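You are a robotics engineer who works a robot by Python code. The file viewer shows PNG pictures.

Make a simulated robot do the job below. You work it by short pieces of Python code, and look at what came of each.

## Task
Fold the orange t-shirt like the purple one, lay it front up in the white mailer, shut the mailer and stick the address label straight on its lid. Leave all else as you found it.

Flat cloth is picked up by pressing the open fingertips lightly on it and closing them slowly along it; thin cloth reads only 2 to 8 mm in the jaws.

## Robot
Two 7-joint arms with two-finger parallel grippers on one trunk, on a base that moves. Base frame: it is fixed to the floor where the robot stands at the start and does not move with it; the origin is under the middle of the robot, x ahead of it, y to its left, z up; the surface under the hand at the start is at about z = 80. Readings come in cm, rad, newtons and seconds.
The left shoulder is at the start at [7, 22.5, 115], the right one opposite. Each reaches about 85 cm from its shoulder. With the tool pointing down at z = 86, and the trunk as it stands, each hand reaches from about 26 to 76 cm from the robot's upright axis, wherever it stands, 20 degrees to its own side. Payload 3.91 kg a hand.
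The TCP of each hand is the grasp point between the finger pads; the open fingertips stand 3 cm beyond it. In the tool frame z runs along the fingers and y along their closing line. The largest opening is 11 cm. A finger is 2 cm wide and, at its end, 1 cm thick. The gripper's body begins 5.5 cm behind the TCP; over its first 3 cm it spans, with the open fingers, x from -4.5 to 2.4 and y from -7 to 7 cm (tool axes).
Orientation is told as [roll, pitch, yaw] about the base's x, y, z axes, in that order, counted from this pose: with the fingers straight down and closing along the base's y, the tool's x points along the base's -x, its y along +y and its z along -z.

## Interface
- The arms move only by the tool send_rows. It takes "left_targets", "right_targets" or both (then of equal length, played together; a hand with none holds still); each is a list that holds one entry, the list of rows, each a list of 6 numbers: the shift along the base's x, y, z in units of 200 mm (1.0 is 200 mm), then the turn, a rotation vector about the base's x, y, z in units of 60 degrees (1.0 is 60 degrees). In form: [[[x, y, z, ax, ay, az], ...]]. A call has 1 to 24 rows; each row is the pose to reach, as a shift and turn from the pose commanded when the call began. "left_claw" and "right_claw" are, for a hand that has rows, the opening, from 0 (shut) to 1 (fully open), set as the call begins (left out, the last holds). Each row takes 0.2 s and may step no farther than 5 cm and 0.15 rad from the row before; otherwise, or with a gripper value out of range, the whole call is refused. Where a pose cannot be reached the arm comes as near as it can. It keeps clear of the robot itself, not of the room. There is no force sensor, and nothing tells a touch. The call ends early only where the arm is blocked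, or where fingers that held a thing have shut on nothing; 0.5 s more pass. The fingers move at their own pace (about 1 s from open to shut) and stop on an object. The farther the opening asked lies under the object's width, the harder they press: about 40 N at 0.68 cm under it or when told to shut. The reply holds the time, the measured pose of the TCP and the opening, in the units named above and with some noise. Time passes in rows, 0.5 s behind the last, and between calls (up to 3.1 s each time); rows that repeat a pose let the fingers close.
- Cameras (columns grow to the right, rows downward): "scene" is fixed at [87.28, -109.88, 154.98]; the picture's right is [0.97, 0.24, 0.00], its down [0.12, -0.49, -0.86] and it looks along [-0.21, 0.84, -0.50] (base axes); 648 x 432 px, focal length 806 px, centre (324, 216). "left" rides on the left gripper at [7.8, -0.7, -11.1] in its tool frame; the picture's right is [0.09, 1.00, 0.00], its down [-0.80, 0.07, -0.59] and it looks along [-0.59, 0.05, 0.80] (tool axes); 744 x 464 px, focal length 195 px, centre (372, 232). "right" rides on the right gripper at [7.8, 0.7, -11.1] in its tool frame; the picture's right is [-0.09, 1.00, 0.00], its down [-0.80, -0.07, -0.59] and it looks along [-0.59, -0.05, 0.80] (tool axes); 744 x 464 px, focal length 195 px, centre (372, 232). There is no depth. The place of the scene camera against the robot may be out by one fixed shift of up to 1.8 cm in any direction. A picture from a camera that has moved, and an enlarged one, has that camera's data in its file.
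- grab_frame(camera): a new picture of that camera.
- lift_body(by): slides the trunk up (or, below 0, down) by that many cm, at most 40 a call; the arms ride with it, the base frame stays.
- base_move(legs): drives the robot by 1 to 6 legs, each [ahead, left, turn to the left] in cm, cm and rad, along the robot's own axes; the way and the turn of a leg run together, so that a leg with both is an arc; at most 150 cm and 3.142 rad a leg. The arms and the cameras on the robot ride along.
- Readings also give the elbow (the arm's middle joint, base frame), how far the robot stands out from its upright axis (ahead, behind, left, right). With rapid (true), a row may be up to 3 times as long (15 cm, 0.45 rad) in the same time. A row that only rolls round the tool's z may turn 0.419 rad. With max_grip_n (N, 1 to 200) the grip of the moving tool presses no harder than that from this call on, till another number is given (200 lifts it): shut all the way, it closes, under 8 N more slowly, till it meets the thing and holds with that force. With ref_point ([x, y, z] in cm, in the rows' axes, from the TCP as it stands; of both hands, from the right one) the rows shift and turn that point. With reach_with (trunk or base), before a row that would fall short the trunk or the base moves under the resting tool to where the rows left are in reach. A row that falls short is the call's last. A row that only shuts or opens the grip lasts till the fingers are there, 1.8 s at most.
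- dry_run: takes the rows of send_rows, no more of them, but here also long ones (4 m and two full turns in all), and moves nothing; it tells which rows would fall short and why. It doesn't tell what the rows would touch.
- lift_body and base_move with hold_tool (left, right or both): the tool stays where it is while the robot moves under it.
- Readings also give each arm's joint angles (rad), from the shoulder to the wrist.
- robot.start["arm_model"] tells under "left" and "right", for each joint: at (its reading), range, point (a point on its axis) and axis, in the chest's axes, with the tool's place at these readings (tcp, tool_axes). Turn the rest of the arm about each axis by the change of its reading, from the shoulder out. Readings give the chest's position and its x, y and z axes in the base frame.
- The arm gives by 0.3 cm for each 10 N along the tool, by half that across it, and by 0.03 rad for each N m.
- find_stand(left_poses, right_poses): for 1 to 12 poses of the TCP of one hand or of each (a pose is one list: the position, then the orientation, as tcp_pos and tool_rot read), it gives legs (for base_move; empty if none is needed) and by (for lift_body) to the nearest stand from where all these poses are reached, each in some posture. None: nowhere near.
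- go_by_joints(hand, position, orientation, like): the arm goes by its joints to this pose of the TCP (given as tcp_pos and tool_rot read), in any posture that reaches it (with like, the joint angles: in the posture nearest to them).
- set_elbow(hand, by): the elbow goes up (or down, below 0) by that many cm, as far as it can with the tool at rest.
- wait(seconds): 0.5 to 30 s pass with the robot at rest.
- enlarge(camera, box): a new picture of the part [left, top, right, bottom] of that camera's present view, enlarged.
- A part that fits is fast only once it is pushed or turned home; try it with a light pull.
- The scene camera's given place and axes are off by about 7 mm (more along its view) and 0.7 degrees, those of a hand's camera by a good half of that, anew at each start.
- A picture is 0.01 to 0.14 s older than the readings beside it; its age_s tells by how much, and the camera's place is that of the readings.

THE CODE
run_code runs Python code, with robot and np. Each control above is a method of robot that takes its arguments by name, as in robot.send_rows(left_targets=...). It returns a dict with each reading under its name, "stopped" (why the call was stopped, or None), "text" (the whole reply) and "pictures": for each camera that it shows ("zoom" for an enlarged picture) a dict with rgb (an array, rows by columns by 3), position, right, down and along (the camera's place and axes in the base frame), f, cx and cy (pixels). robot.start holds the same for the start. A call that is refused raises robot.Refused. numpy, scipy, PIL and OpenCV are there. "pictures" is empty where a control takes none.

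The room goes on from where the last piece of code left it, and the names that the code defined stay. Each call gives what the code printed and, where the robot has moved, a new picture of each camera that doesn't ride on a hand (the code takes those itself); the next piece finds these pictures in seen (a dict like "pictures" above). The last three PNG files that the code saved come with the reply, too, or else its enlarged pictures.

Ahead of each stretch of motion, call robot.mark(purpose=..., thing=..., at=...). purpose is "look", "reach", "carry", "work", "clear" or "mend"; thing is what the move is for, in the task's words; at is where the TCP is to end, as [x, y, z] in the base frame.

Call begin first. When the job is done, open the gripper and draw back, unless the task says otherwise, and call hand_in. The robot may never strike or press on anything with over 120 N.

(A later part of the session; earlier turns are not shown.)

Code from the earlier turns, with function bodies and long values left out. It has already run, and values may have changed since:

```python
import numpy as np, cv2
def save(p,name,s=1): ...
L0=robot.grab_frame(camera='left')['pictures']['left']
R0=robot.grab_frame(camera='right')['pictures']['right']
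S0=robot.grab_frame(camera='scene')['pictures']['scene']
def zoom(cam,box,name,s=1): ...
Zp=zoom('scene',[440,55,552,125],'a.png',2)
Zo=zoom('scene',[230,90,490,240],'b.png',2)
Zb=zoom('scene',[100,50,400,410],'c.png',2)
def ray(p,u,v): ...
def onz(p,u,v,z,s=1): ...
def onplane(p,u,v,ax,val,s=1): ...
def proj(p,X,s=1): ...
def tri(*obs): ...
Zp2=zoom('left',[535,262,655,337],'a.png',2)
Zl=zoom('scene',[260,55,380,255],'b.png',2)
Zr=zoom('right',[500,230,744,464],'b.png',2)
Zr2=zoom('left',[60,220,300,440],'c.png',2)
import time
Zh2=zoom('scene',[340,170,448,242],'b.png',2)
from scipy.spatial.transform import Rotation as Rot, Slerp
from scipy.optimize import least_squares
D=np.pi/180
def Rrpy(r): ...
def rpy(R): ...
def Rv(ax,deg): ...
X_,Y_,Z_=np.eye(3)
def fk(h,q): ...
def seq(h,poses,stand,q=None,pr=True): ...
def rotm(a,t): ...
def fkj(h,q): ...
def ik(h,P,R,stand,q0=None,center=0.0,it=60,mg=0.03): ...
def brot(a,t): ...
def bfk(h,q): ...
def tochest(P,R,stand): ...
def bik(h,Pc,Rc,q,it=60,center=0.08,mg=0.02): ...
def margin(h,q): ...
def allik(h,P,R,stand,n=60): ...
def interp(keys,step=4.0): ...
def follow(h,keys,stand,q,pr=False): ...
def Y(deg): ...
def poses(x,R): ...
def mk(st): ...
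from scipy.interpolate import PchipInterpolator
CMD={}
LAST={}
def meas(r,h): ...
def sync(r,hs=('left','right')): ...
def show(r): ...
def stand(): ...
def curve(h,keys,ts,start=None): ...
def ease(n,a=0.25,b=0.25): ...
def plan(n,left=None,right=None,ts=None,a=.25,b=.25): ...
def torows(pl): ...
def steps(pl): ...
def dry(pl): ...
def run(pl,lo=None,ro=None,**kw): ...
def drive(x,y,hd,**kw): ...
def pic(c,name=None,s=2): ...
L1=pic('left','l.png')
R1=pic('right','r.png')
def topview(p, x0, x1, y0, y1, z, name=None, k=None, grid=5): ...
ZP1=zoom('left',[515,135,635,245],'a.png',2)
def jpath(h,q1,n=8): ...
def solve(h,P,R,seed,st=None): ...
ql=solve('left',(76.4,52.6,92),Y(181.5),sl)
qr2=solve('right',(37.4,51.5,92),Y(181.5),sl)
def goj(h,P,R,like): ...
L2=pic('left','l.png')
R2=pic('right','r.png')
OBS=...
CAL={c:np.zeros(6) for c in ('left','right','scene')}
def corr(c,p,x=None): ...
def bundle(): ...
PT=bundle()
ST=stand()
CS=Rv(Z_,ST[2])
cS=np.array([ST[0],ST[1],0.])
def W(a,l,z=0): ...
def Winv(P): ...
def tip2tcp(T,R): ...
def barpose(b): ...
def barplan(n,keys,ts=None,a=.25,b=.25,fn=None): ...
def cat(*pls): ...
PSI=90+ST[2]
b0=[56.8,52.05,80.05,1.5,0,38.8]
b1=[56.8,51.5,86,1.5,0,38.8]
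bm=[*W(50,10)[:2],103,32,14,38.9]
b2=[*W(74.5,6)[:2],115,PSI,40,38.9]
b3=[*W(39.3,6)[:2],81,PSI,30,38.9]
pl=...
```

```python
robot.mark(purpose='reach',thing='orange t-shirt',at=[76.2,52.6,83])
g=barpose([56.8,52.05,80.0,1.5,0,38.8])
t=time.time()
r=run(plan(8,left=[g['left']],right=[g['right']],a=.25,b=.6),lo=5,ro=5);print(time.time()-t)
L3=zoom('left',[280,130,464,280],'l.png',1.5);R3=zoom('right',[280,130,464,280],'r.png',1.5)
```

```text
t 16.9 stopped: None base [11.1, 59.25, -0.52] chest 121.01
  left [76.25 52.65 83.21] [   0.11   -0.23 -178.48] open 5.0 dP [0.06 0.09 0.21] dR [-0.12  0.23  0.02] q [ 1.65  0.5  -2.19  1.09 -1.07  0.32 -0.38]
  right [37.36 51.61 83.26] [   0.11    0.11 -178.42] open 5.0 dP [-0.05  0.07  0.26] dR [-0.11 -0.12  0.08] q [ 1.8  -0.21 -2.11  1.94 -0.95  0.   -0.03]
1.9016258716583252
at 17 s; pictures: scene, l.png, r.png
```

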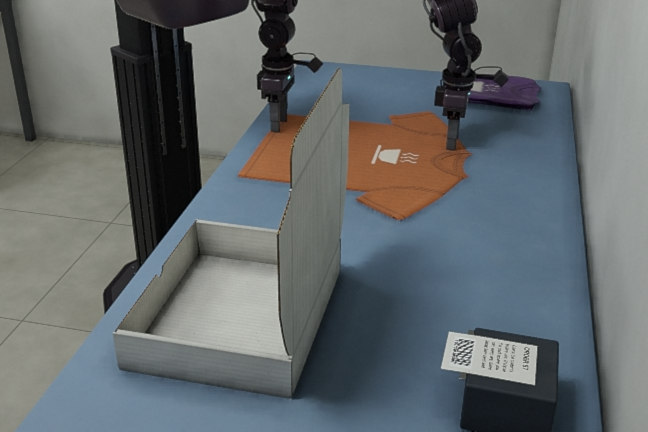

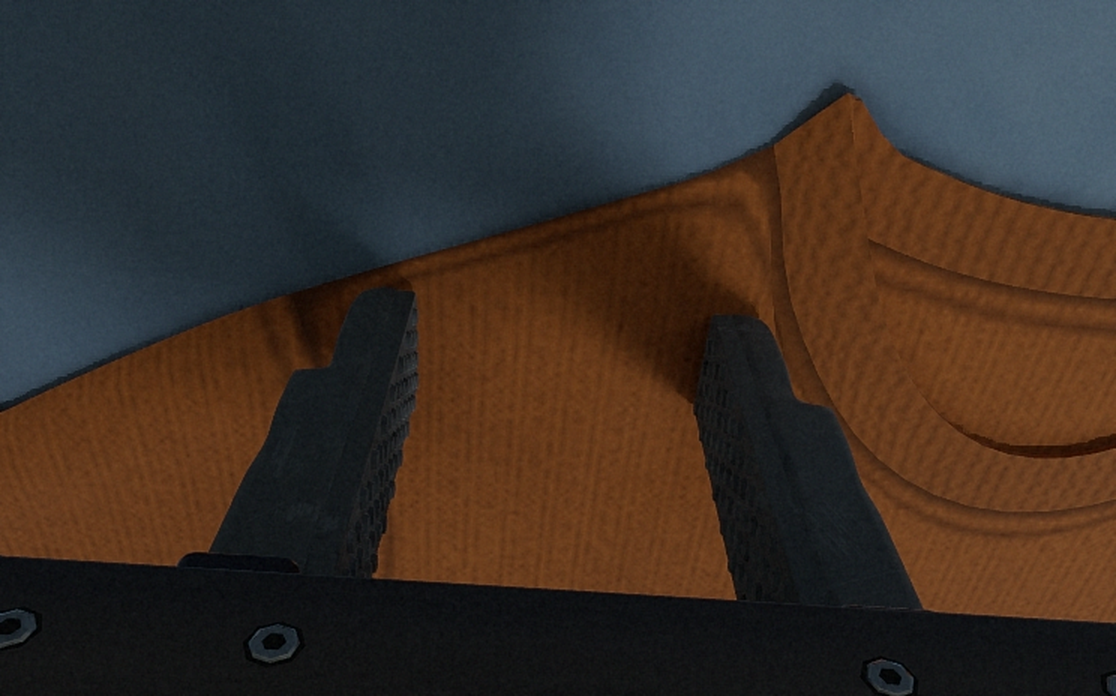

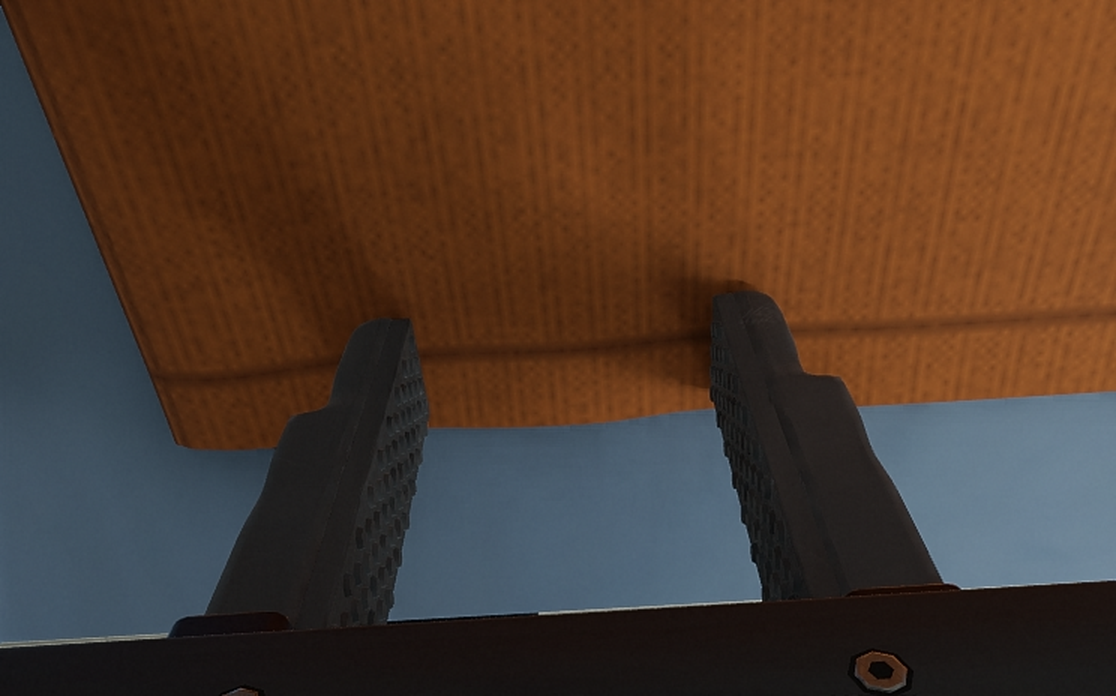

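```python
def hold(n=1,hs=('left','right')): return {h:[CMD[h]]*n for h in hs}
robot.mark(purpose='work',thing='orange t-shirt, pinch the first fold line',at=[76.2,52.6,83])
r=run(hold(1),lo=0,ro=0,max_grip_n=25)
L3=zoom('left',[280,130,464,280],'l.png',1.5);R3=zoom('right',[280,130,464,280],'r.png',1.5)
Z=zoom('scene',[228,100,336,172],'s.png',2)
```

```text
t 19.3 stopped: None base [11.1, 59.25, -0.52] chest 120.98
  left [76.26 52.58 83.22] [   0.23    0.11 -178.48] open 0.38 dP [0.07 0.02 0.22] dR [-0.23 -0.12  0.02] q [ 1.65  0.5  -2.18  1.09 -1.07  0.31 -0.37]
  right [37.43 51.6  83.27] [  -0.23    0.11 -178.48] open 0.38 dP [0.02 0.06 0.27] dR [ 0.23 -0.11  0.02] q [ 1.8  -0.21 -2.11  1.94 -0.95  0.01 -0.03]
at 19 s; pictures: scene, l.png, r.png, s.png
```

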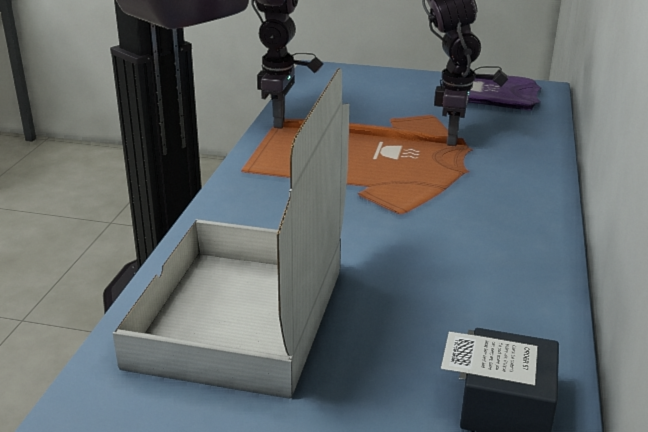

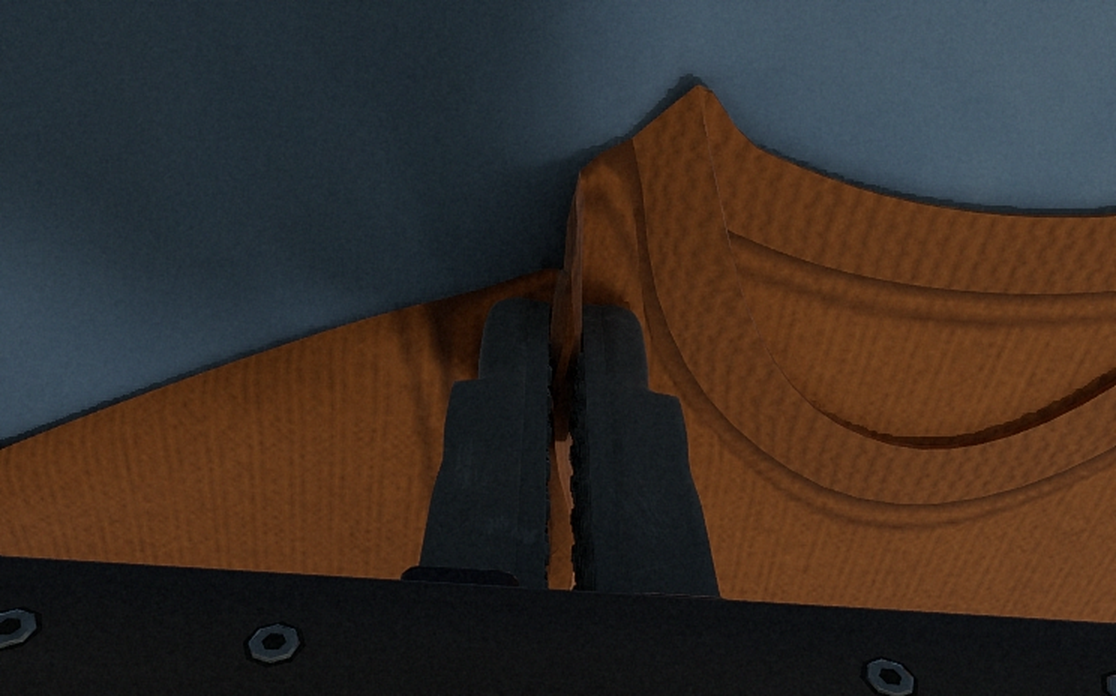

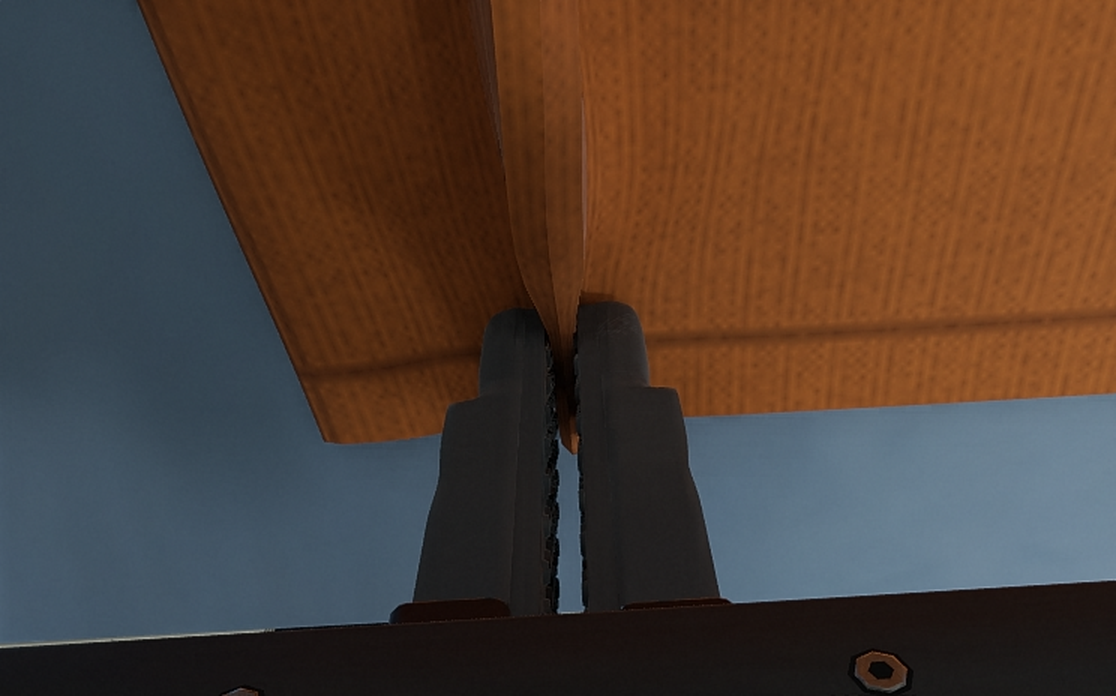

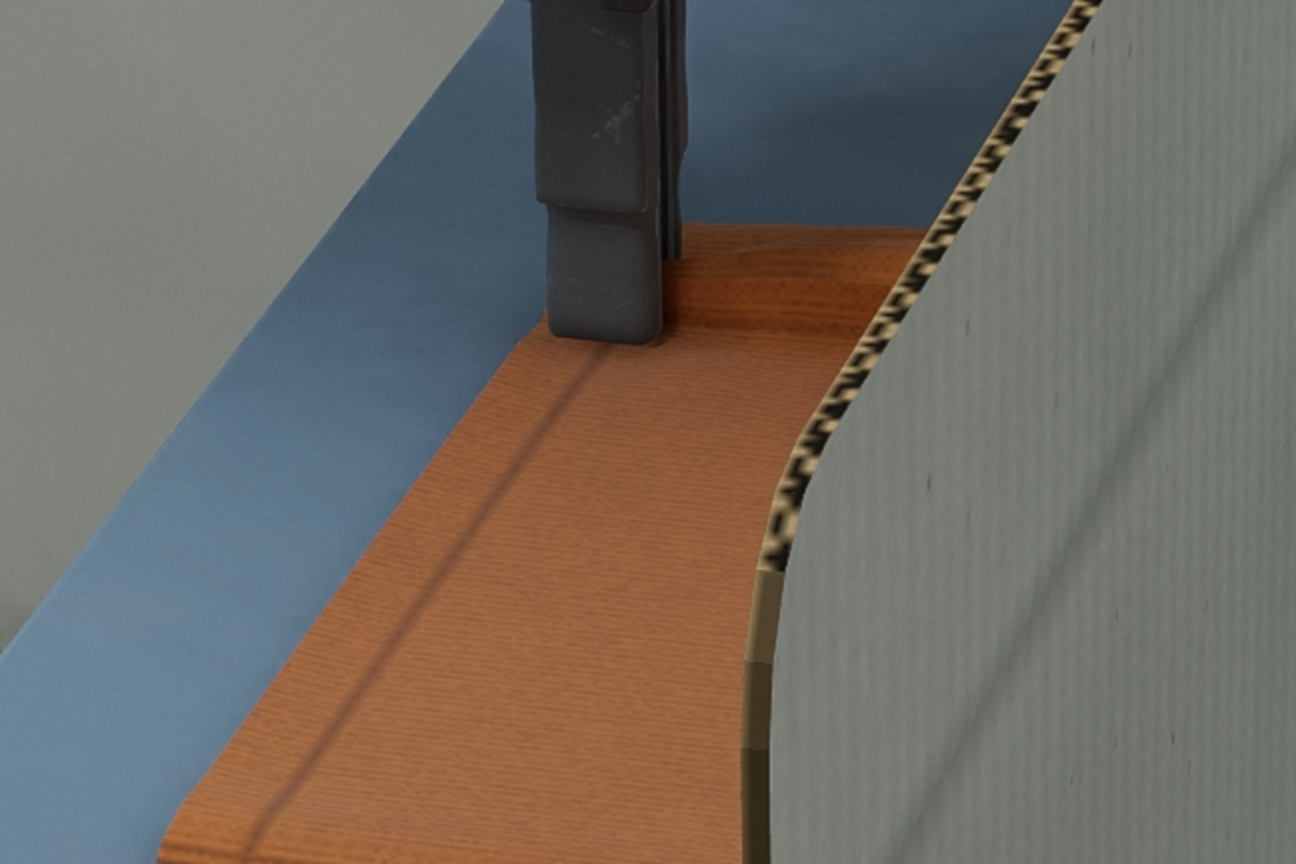

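```python
b0=[56.8,52.05,80.0,1.5,0,38.8]
b1=[56.8,51.3,86,1.5,0,38.8]
b2=[*W(77,6)[:2],115,PSI,40,38.9]
pl=barplan(24,[b0,b1,bm,[*W(64,6)[:2],114,PSI,32,38.9],b2],a=.15,b=.3)
steps(pl)
robot.mark(purpose='work',thing='orange t-shirt, first side fold',at=[float(v) for v in pl['left'][-1][0]])
d=robot.dry_run(**torows(pl));print(d['text'])
if 'every row' in d['text']:
    t=time.time();r=run(pl);print(time.time()-t)
    L4=pic('left','l.png');R4=pic('right','r.png');S4=zoom('scene',[230,0,520,200],'s.png',2)
```

```text
step left 2.77 0.109
 step right 4.26 0.109
every row is in reach
t 25.0 stopped: None base [11.1, 59.25, -0.52] chest 121.03
  left [ 88.92  44.09 117.25] [  39.82   -0.17 -119.81] open 0.38 dP [ 0.03  0.06 -0.05] dR [-0.06  0.24 -0.01] q [ 2.12  0.52 -2.04  1.06 -1.02  0.13  0.61]
  right [ 69.63  10.29 117.28] [  39.71    0.11 -119.92] open 0.35 dP [ 0.06  0.01 -0.02] dR [ 0.25  0.2  -0.13] q [ 2.17  0.21 -2.2   1.03 -0.96  0.23 -2.21]
23.95778489112854
at 26 s; pictures: scene, l.png, r.png, s.png
```

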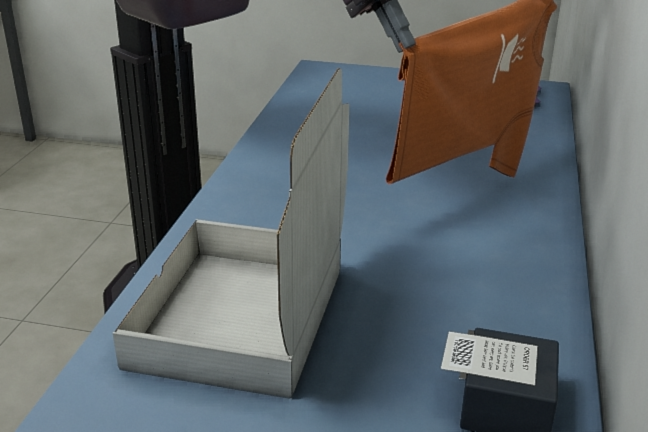

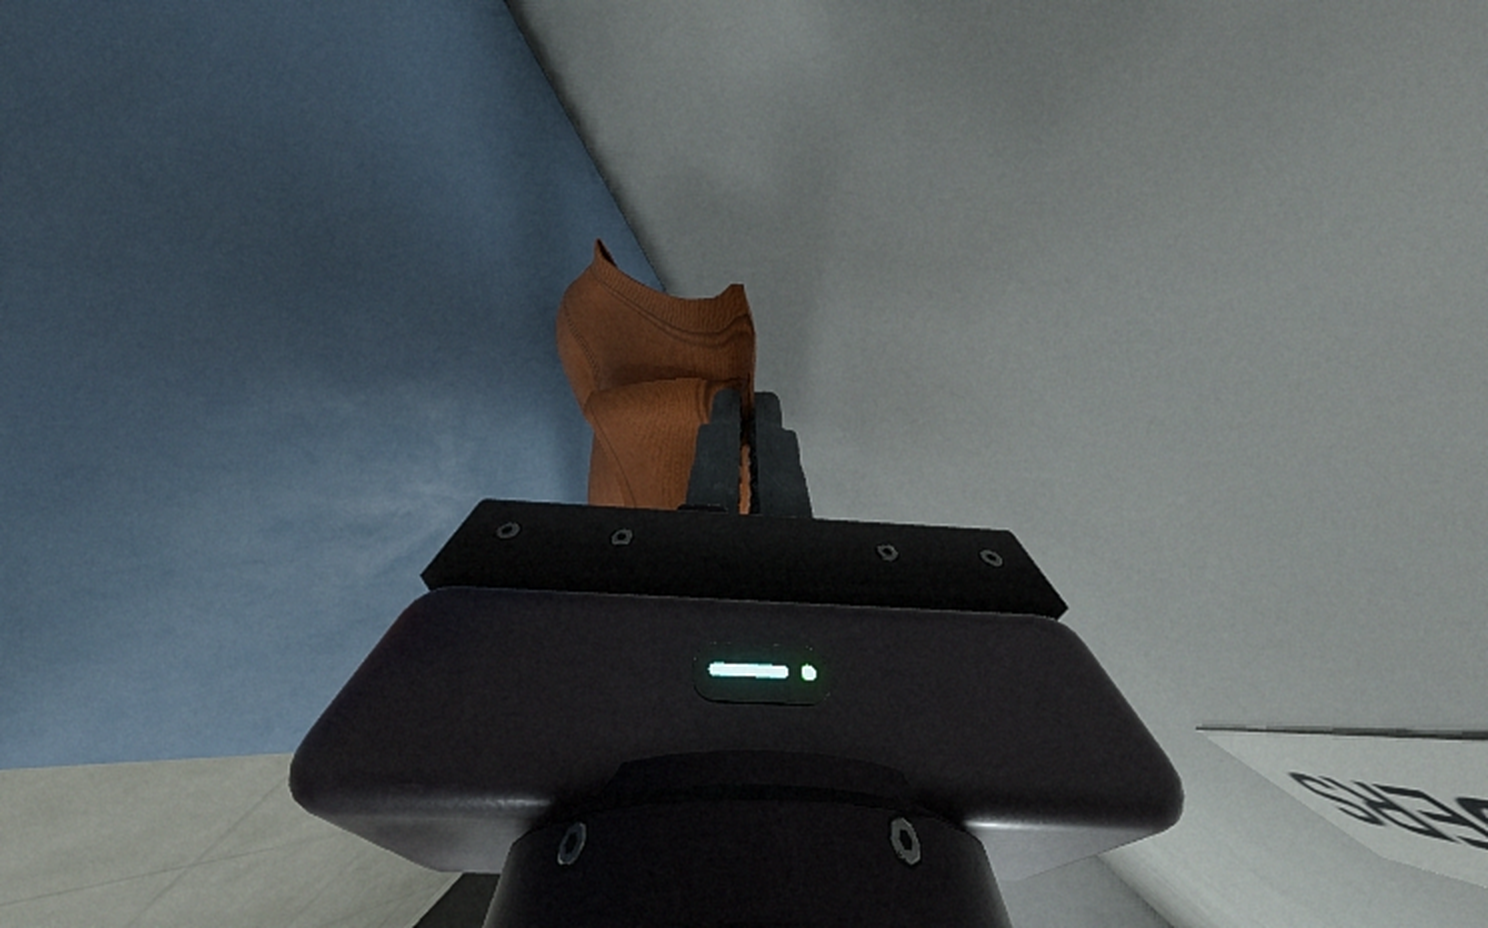

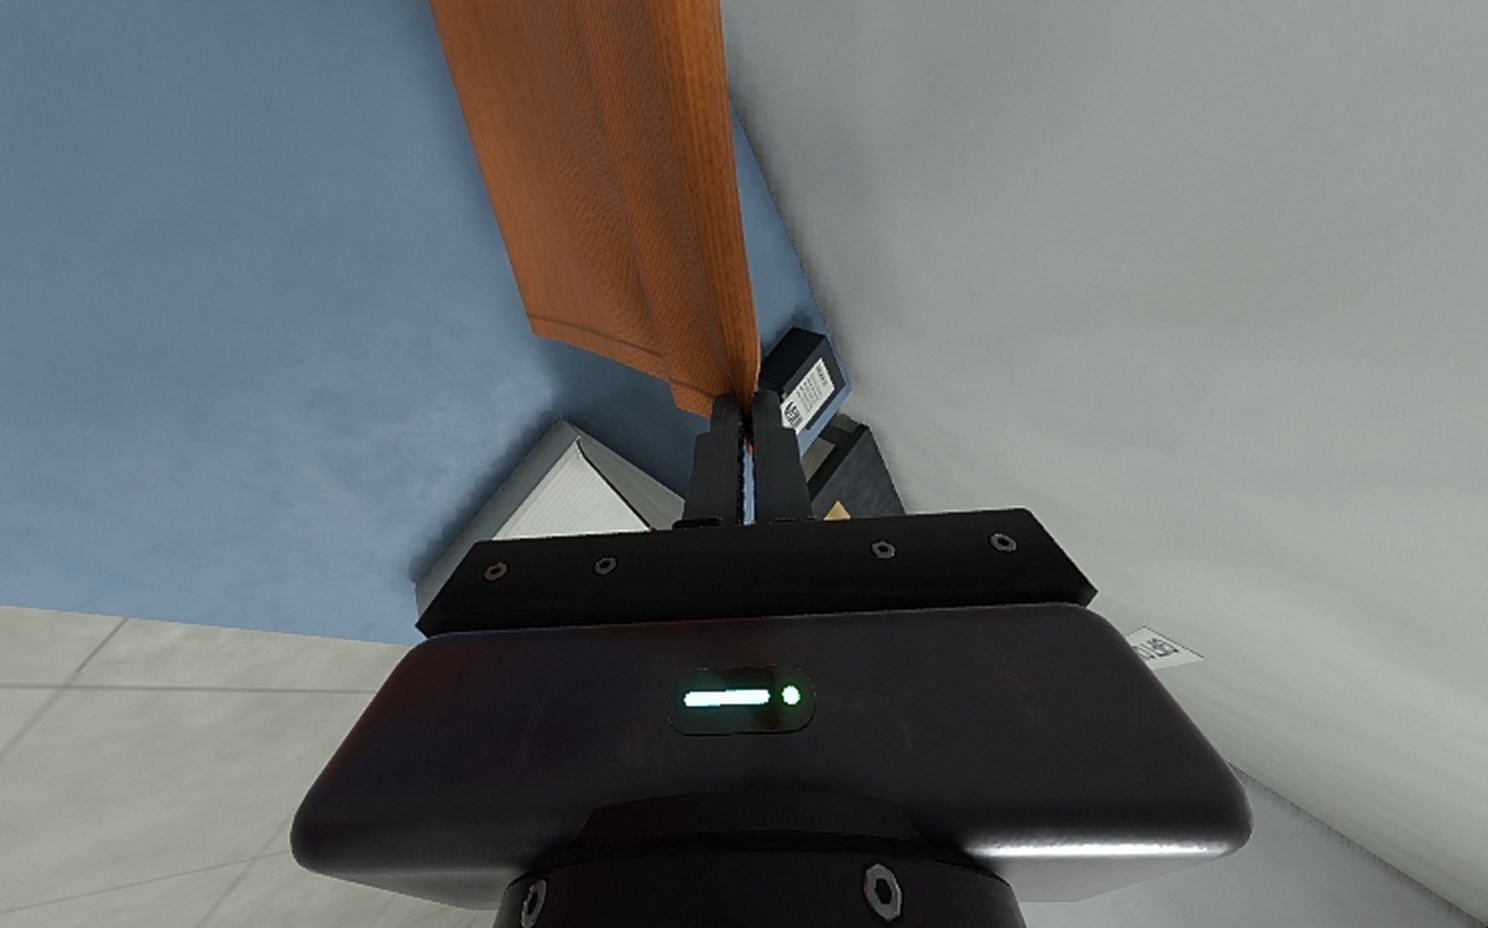

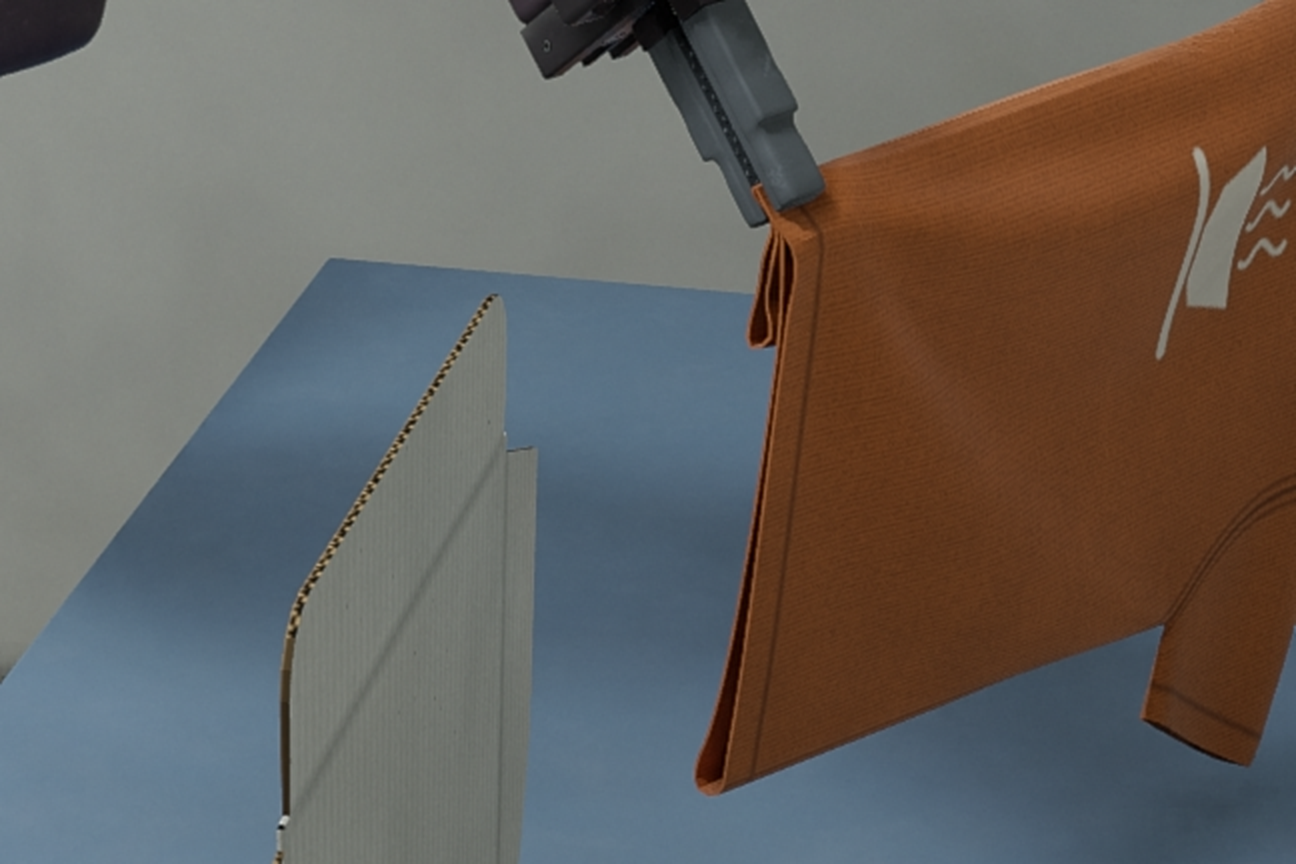

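```python
b3=[*W(40,6)[:2],81.4,PSI,35,38.9]
bq=[*W(58,6)[:2],97.8,PSI,38,38.9]
pl=barplan(24,[b2,bq,b3],a=.15,b=.25)
steps(pl)
robot.mark(purpose='work',thing='orange t-shirt, first side fold',at=[float(v) for v in pl['left'][-1][0]])
d=robot.dry_run(**torows(pl));print(d['text'])
if 'every row' in d['text']:
    t=time.time();r=run(pl);print(time.time()-t)
    L5=pic('left','l.png');R5=pic('right','r.png');S5=zoom('scene',[210,90,470,263],'s.png',2)
```

```text
step left 2.43 0.006
 step right 2.43 0.006
every row is in reach
t 31.6 stopped: None base [11.1, 59.25, -0.52] chest 120.52
  left [56.98 62.37 83.85] [  35.12   -0.4  -119.92] open 0.38 dP [ 0.01  0.05 -0.01] dR [-0.41  0.09 -0.13] q [ 1.52  1.45 -2.26  2.37 -0.33 -0.84  0.33]
  right [37.59 28.57 83.86] [  34.72    0.   -119.58] open 0.35 dP [-0.05  0.01  0.  ] dR [0.14 0.24 0.22] q [ 1.66  0.55 -2.26  2.28 -1.04 -0.95 -1.52]
32.21728324890137
at 32 s; pictures: scene, l.png, r.png, s.png
```

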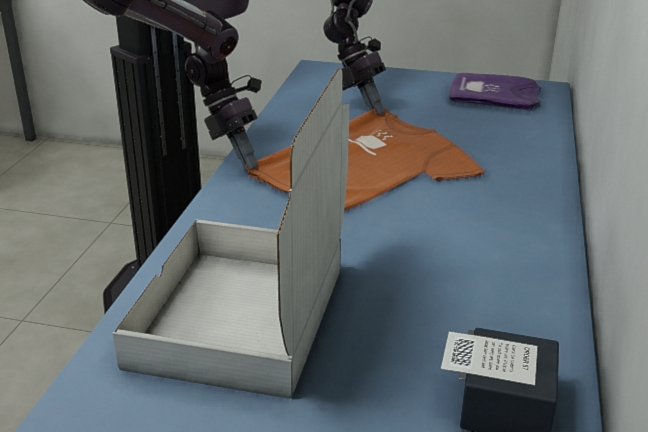

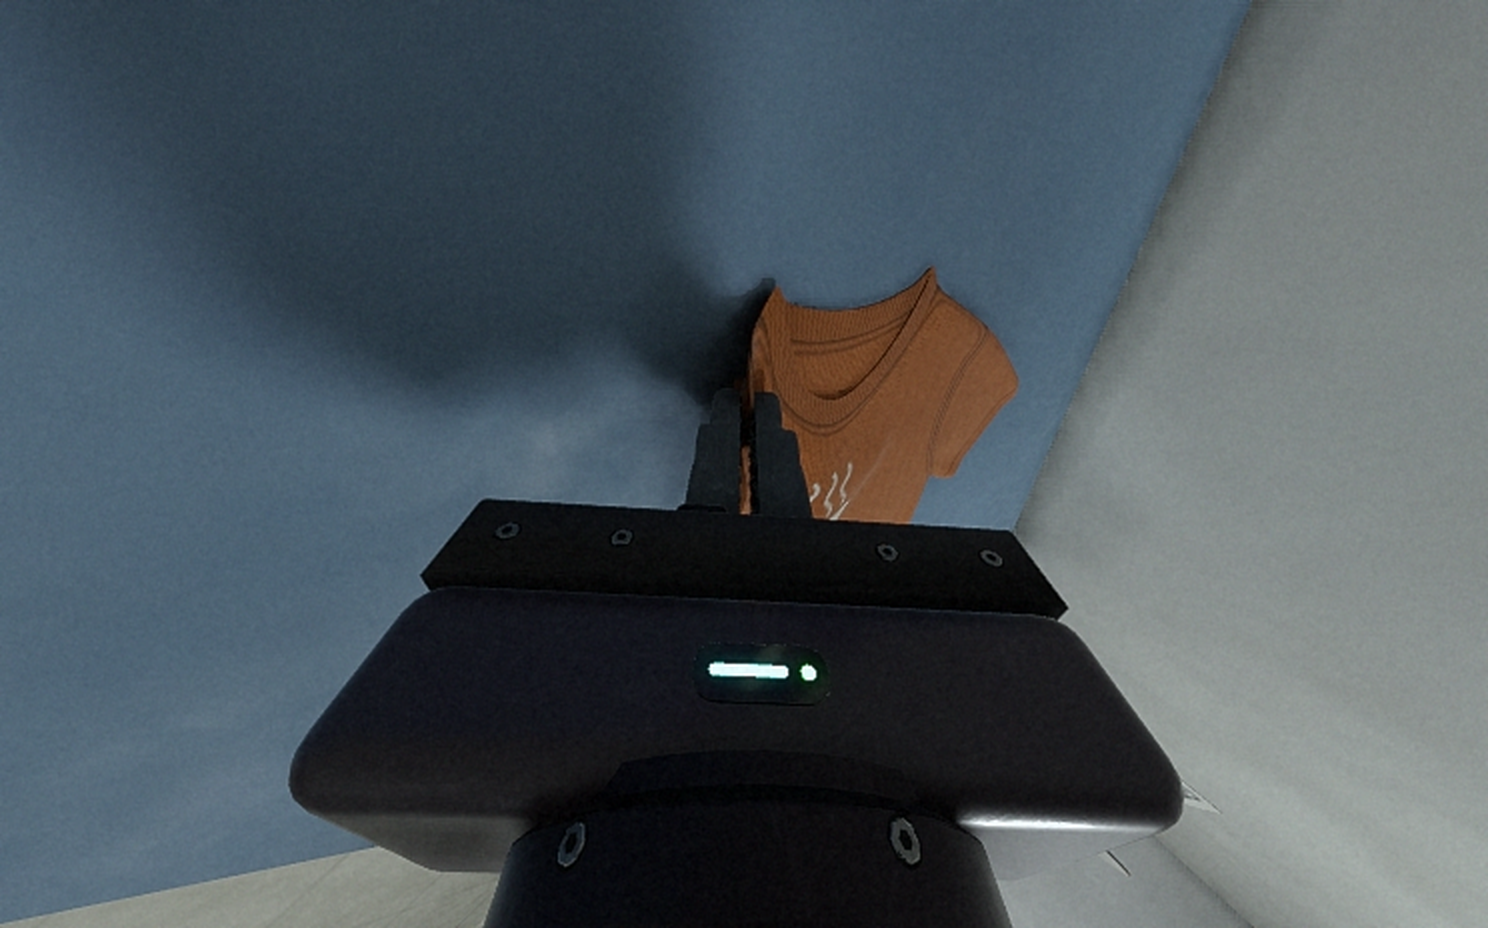

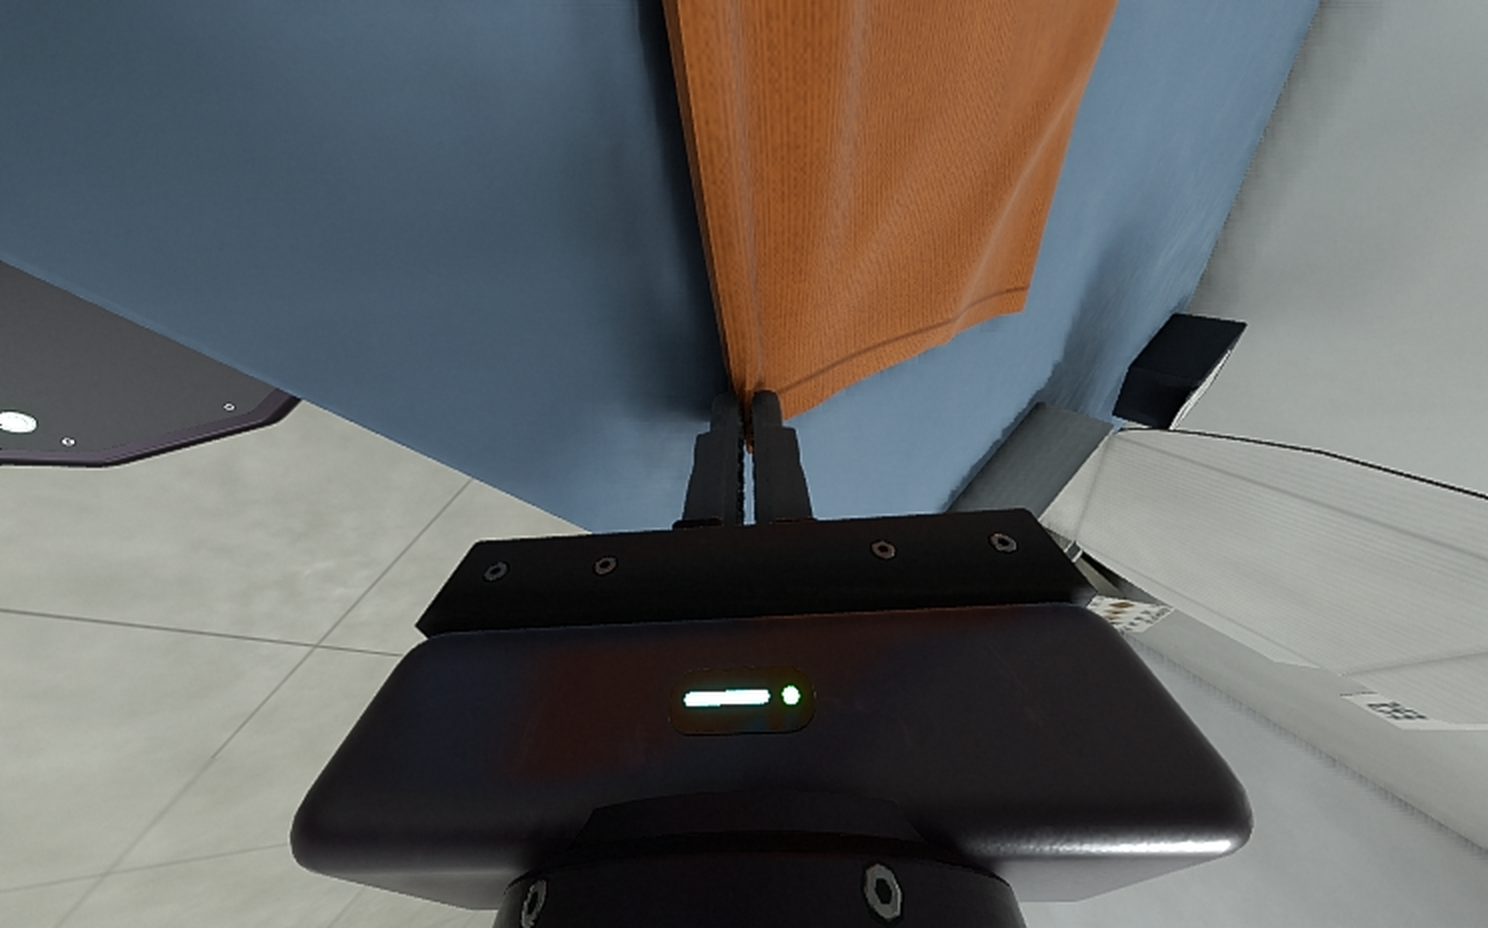

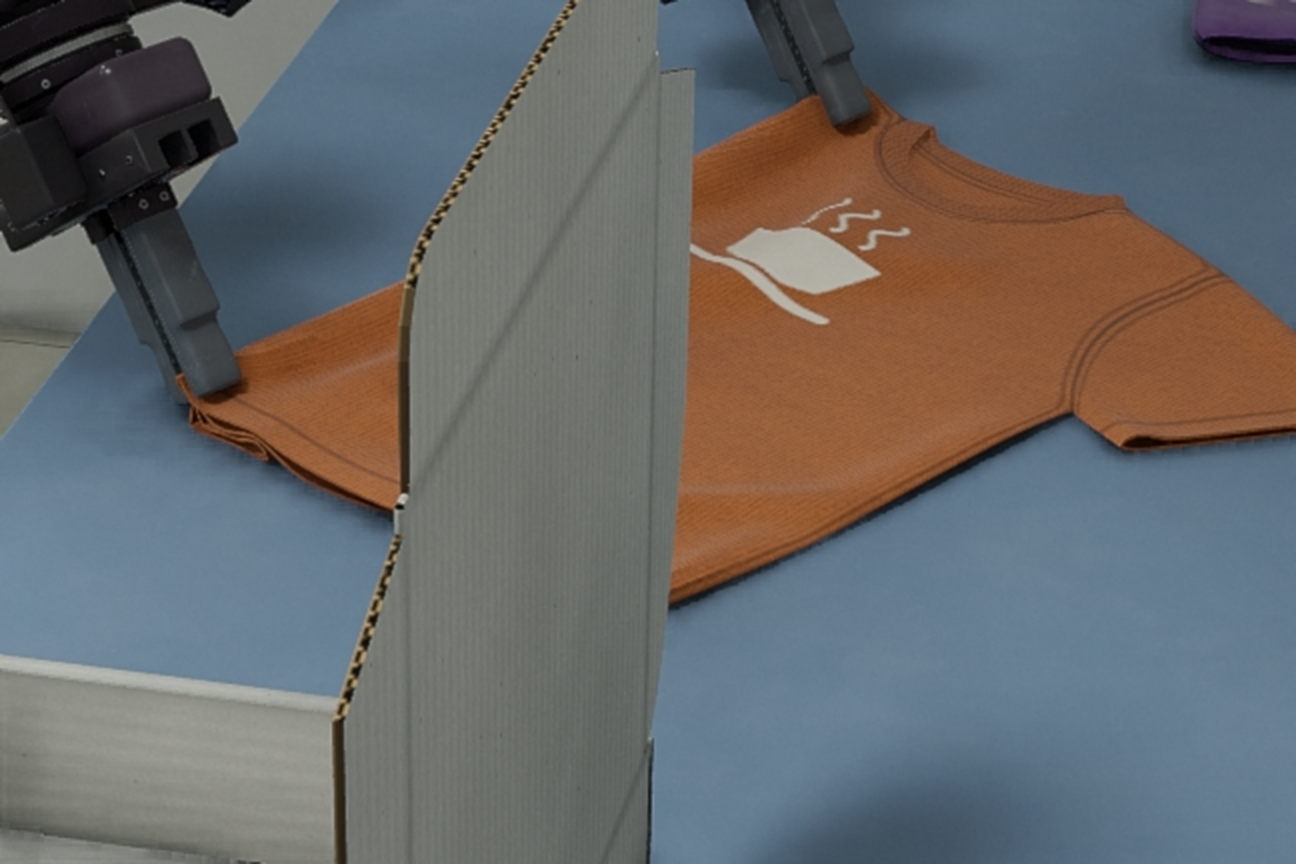

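```python
robot.mark(purpose='clear',thing='orange t-shirt',at=[56,63,87])
r=run(hold(1),lo=2.0,ro=2.0)
c1=[*W(37.6,6)[:2],84.5,PSI,33,38.9]
c2=[*W(43,6)[:2],90.5,PSI,20,38.9]
c3=[*W(56.5,6)[:2],90,PSI,0,38.9]
pl=barplan(16,[b3,c1,c2,c3],a=.2,b=.3);steps(pl)
robot.mark(purpose='reach',thing='orange t-shirt, second fold line',at=[float(v) for v in barpose([*W(56.5,6)[:2],80,PSI,0,38.9])['left'][0]])
d=robot.dry_run(**torows(pl));print(d['text'])
if 'every row' in d['text']:
    r=run(pl,lo=5,ro=5)
    L6=pic('left','l.png');R6=pic('right','r.png');S6=zoom('scene',[210,90,490,263],'s.png',2)
```

```text
t 32.4 stopped: None base [11.1, 59.25, -0.52] chest 120.52
  left [56.9  62.3  83.89] [  34.61   -0.11 -119.92] open 1.99 dP [-0.07 -0.02  0.03] dR [ 0.1   0.4  -0.13] q [ 1.52  1.44 -2.25  2.37 -0.36 -0.85  0.36]
  right [37.61 28.53 83.91] [  34.72   -0.11 -119.58] open 2.06 dP [-0.03 -0.03  0.05] dR [0.04 0.3  0.22] q [ 1.67  0.55 -2.26  2.28 -1.04 -0.94 -1.52]
 step left 2.44 0.062
 step right 2.44 0.062
every row is in reach
t 36.1 stopped: None base [11.1, 59.25, -0.52] chest 120.51
  left [72.76 53.28 92.96] [   0.11   -0.11 -119.58] open 5.0 dP [-0.02  0.02 -0.04] dR [-0.16 -0.04  0.22] q [ 1.86  0.65 -2.09  1.4  -1.27  0.28  0.74]
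  right [53.45 19.5  93.02] [   0.      0.   -119.81] open 5.04 dP [ 0.   -0.    0.02] dR [-0.   -0.   -0.01] q [ 1.81  0.38 -2.    1.35 -1.28  0.29 -2.17]
at 36 s; pictures: scene, l.png, r.png, s.png
```

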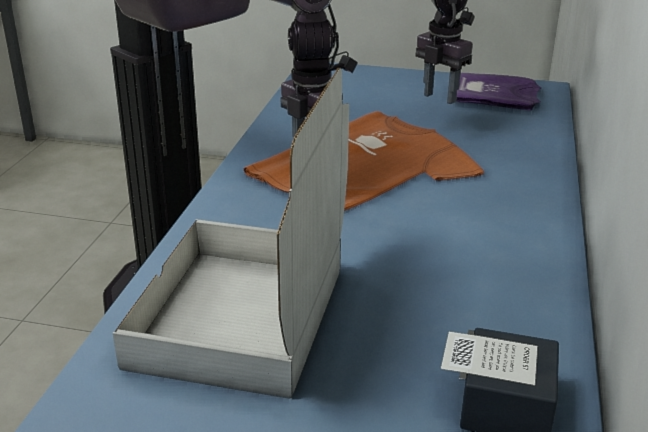

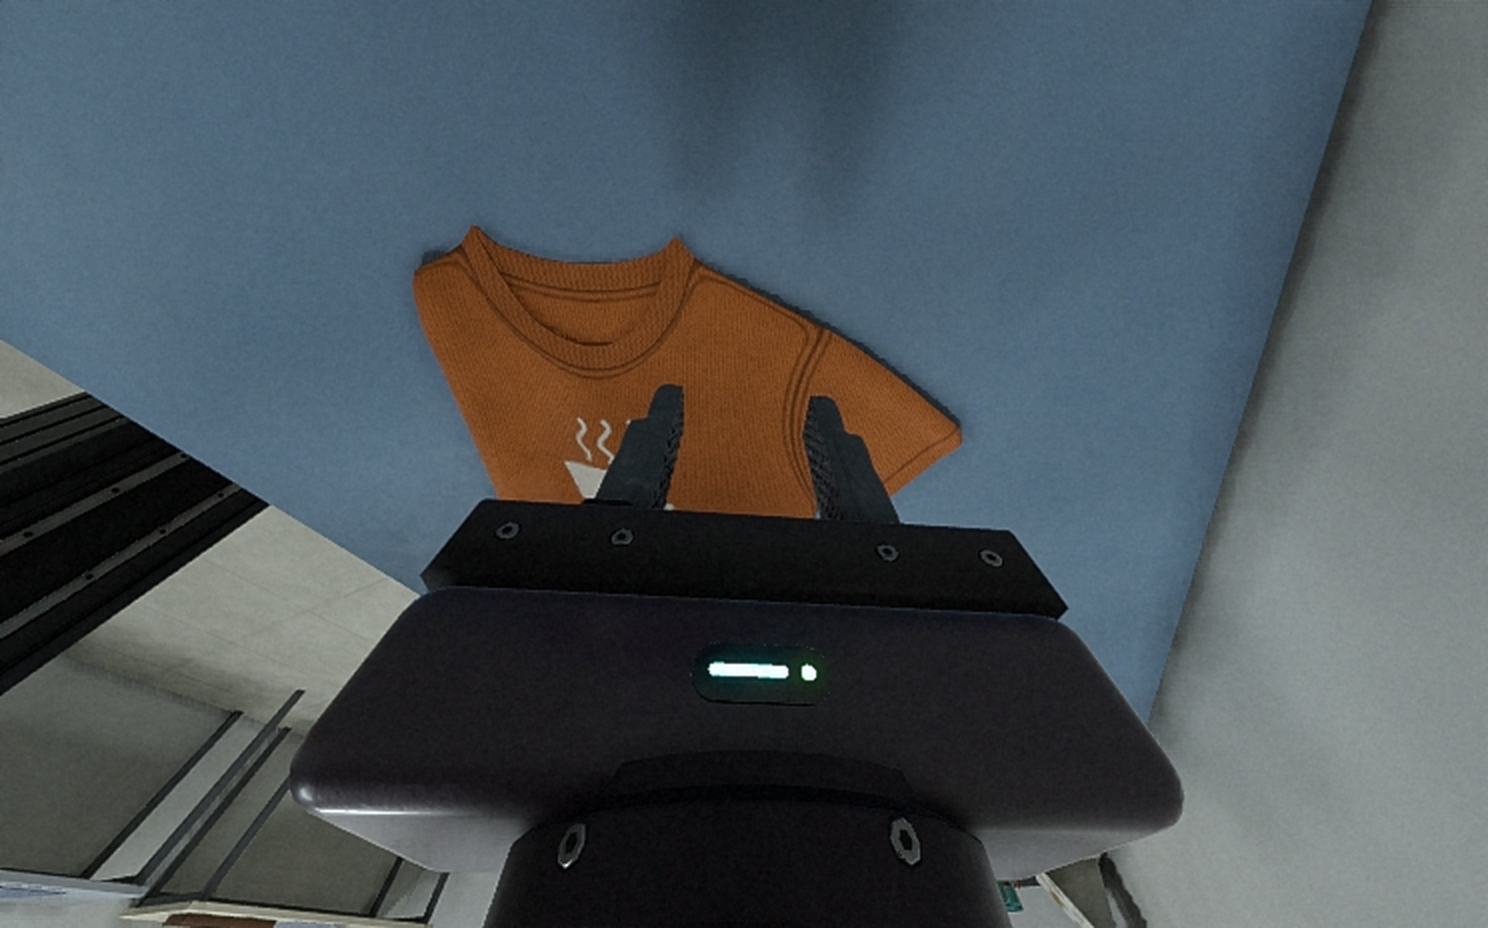

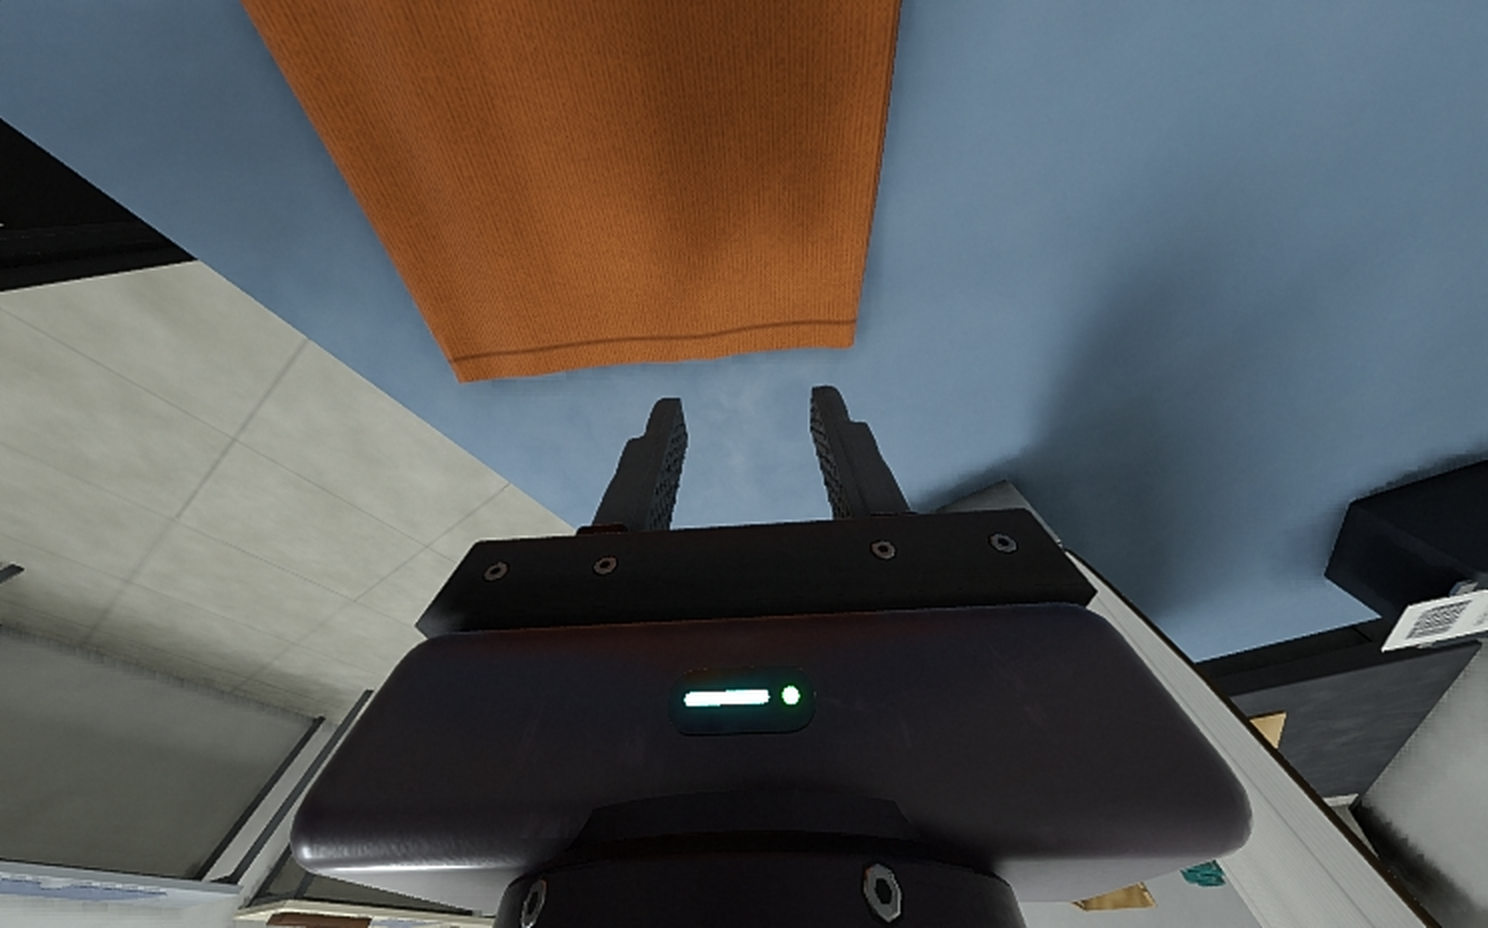

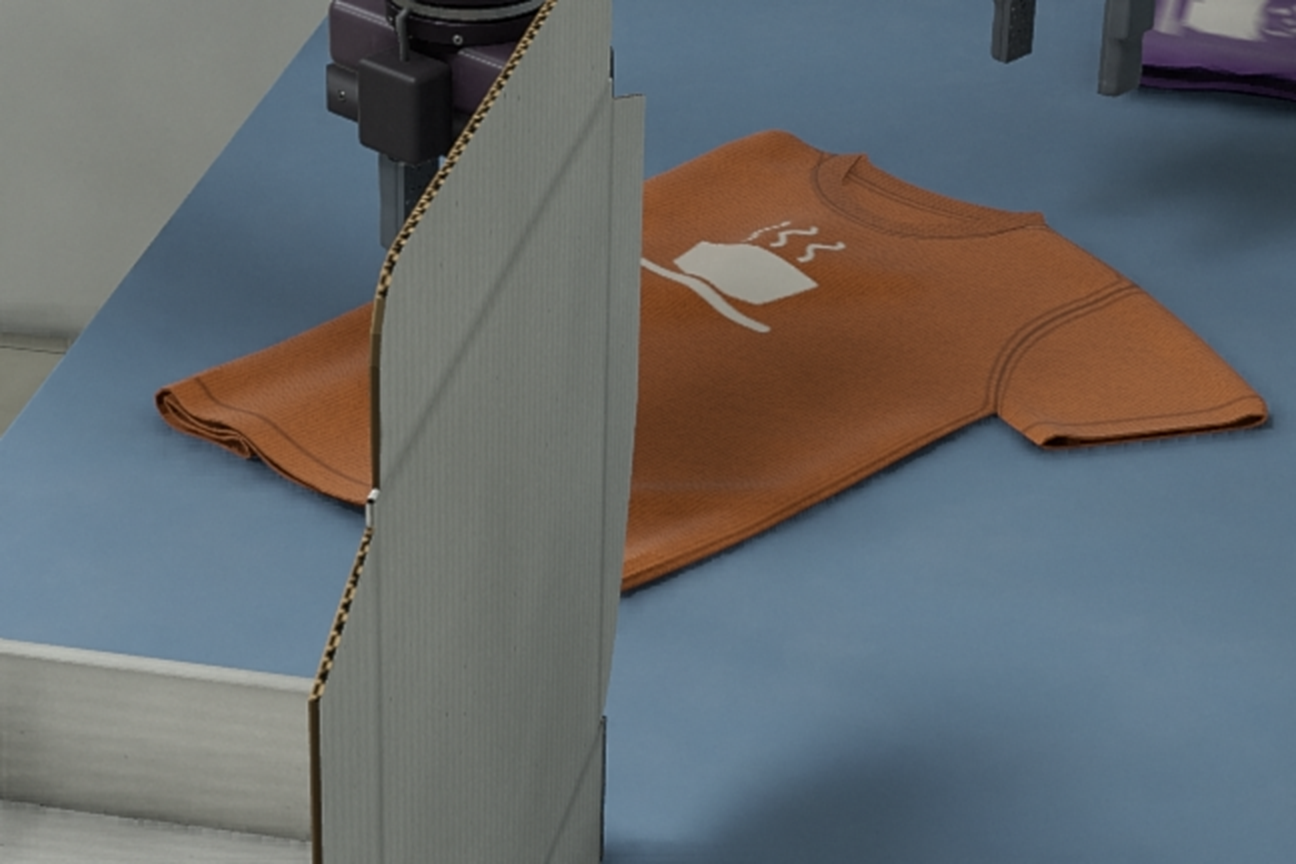

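```python
def inS(c,p,C=None,o=None):
    C=CS if C is None else C;o=cS if o is None else o
    q=corr(c,p);q['position']=C.T@(q['position']-o)
    for k in('right','down','along'):q[k]=C.T@q[k]
    return q
a=inS('left',L6);b=inS('right',R6);s=inS('scene',S6)
topview(a,34,78,4,34,80.8,'a.png',grid=2);topview(b,34,70,-20,10,80.8,'b.png',grid=2);topview(s,34,78,-20,34,80.8,'c.png',grid=2)
print('foldN sh',tri((a,415,272,2),(s,775,131,2)),'neckN',tri((a,474,226,2),(s,865,155,2)),'neckS',tri((a,679,238,2),(s,1043,213,2)),'tipS',tri((a,962,437,2),(s,1268,420,2)))
print('hemN',tri((b,459,382,2),(s,157,400,2)),'hemS',onz(b,853,347,80.3,2))
```

```text
foldN sh (array([37.97, 27.26, 80.98]), [0.12, 0.12]) neckN (array([41.65, 29.72, 80.2 ]), [0.08, 0.08]) neckS (array([52.47, 30.1 , 80.3 ]), [0.07, 0.07]) tipS (array([72.88, 19.12, 80.36]), [0.08, 0.08])
hemN (array([ 38.4 , -14.48,  81.07]), [0.05, 0.05]) hemS [ 63.18 -14.61  80.3 ]
at 36 s; pictures: a.png, b.png, c.png
```

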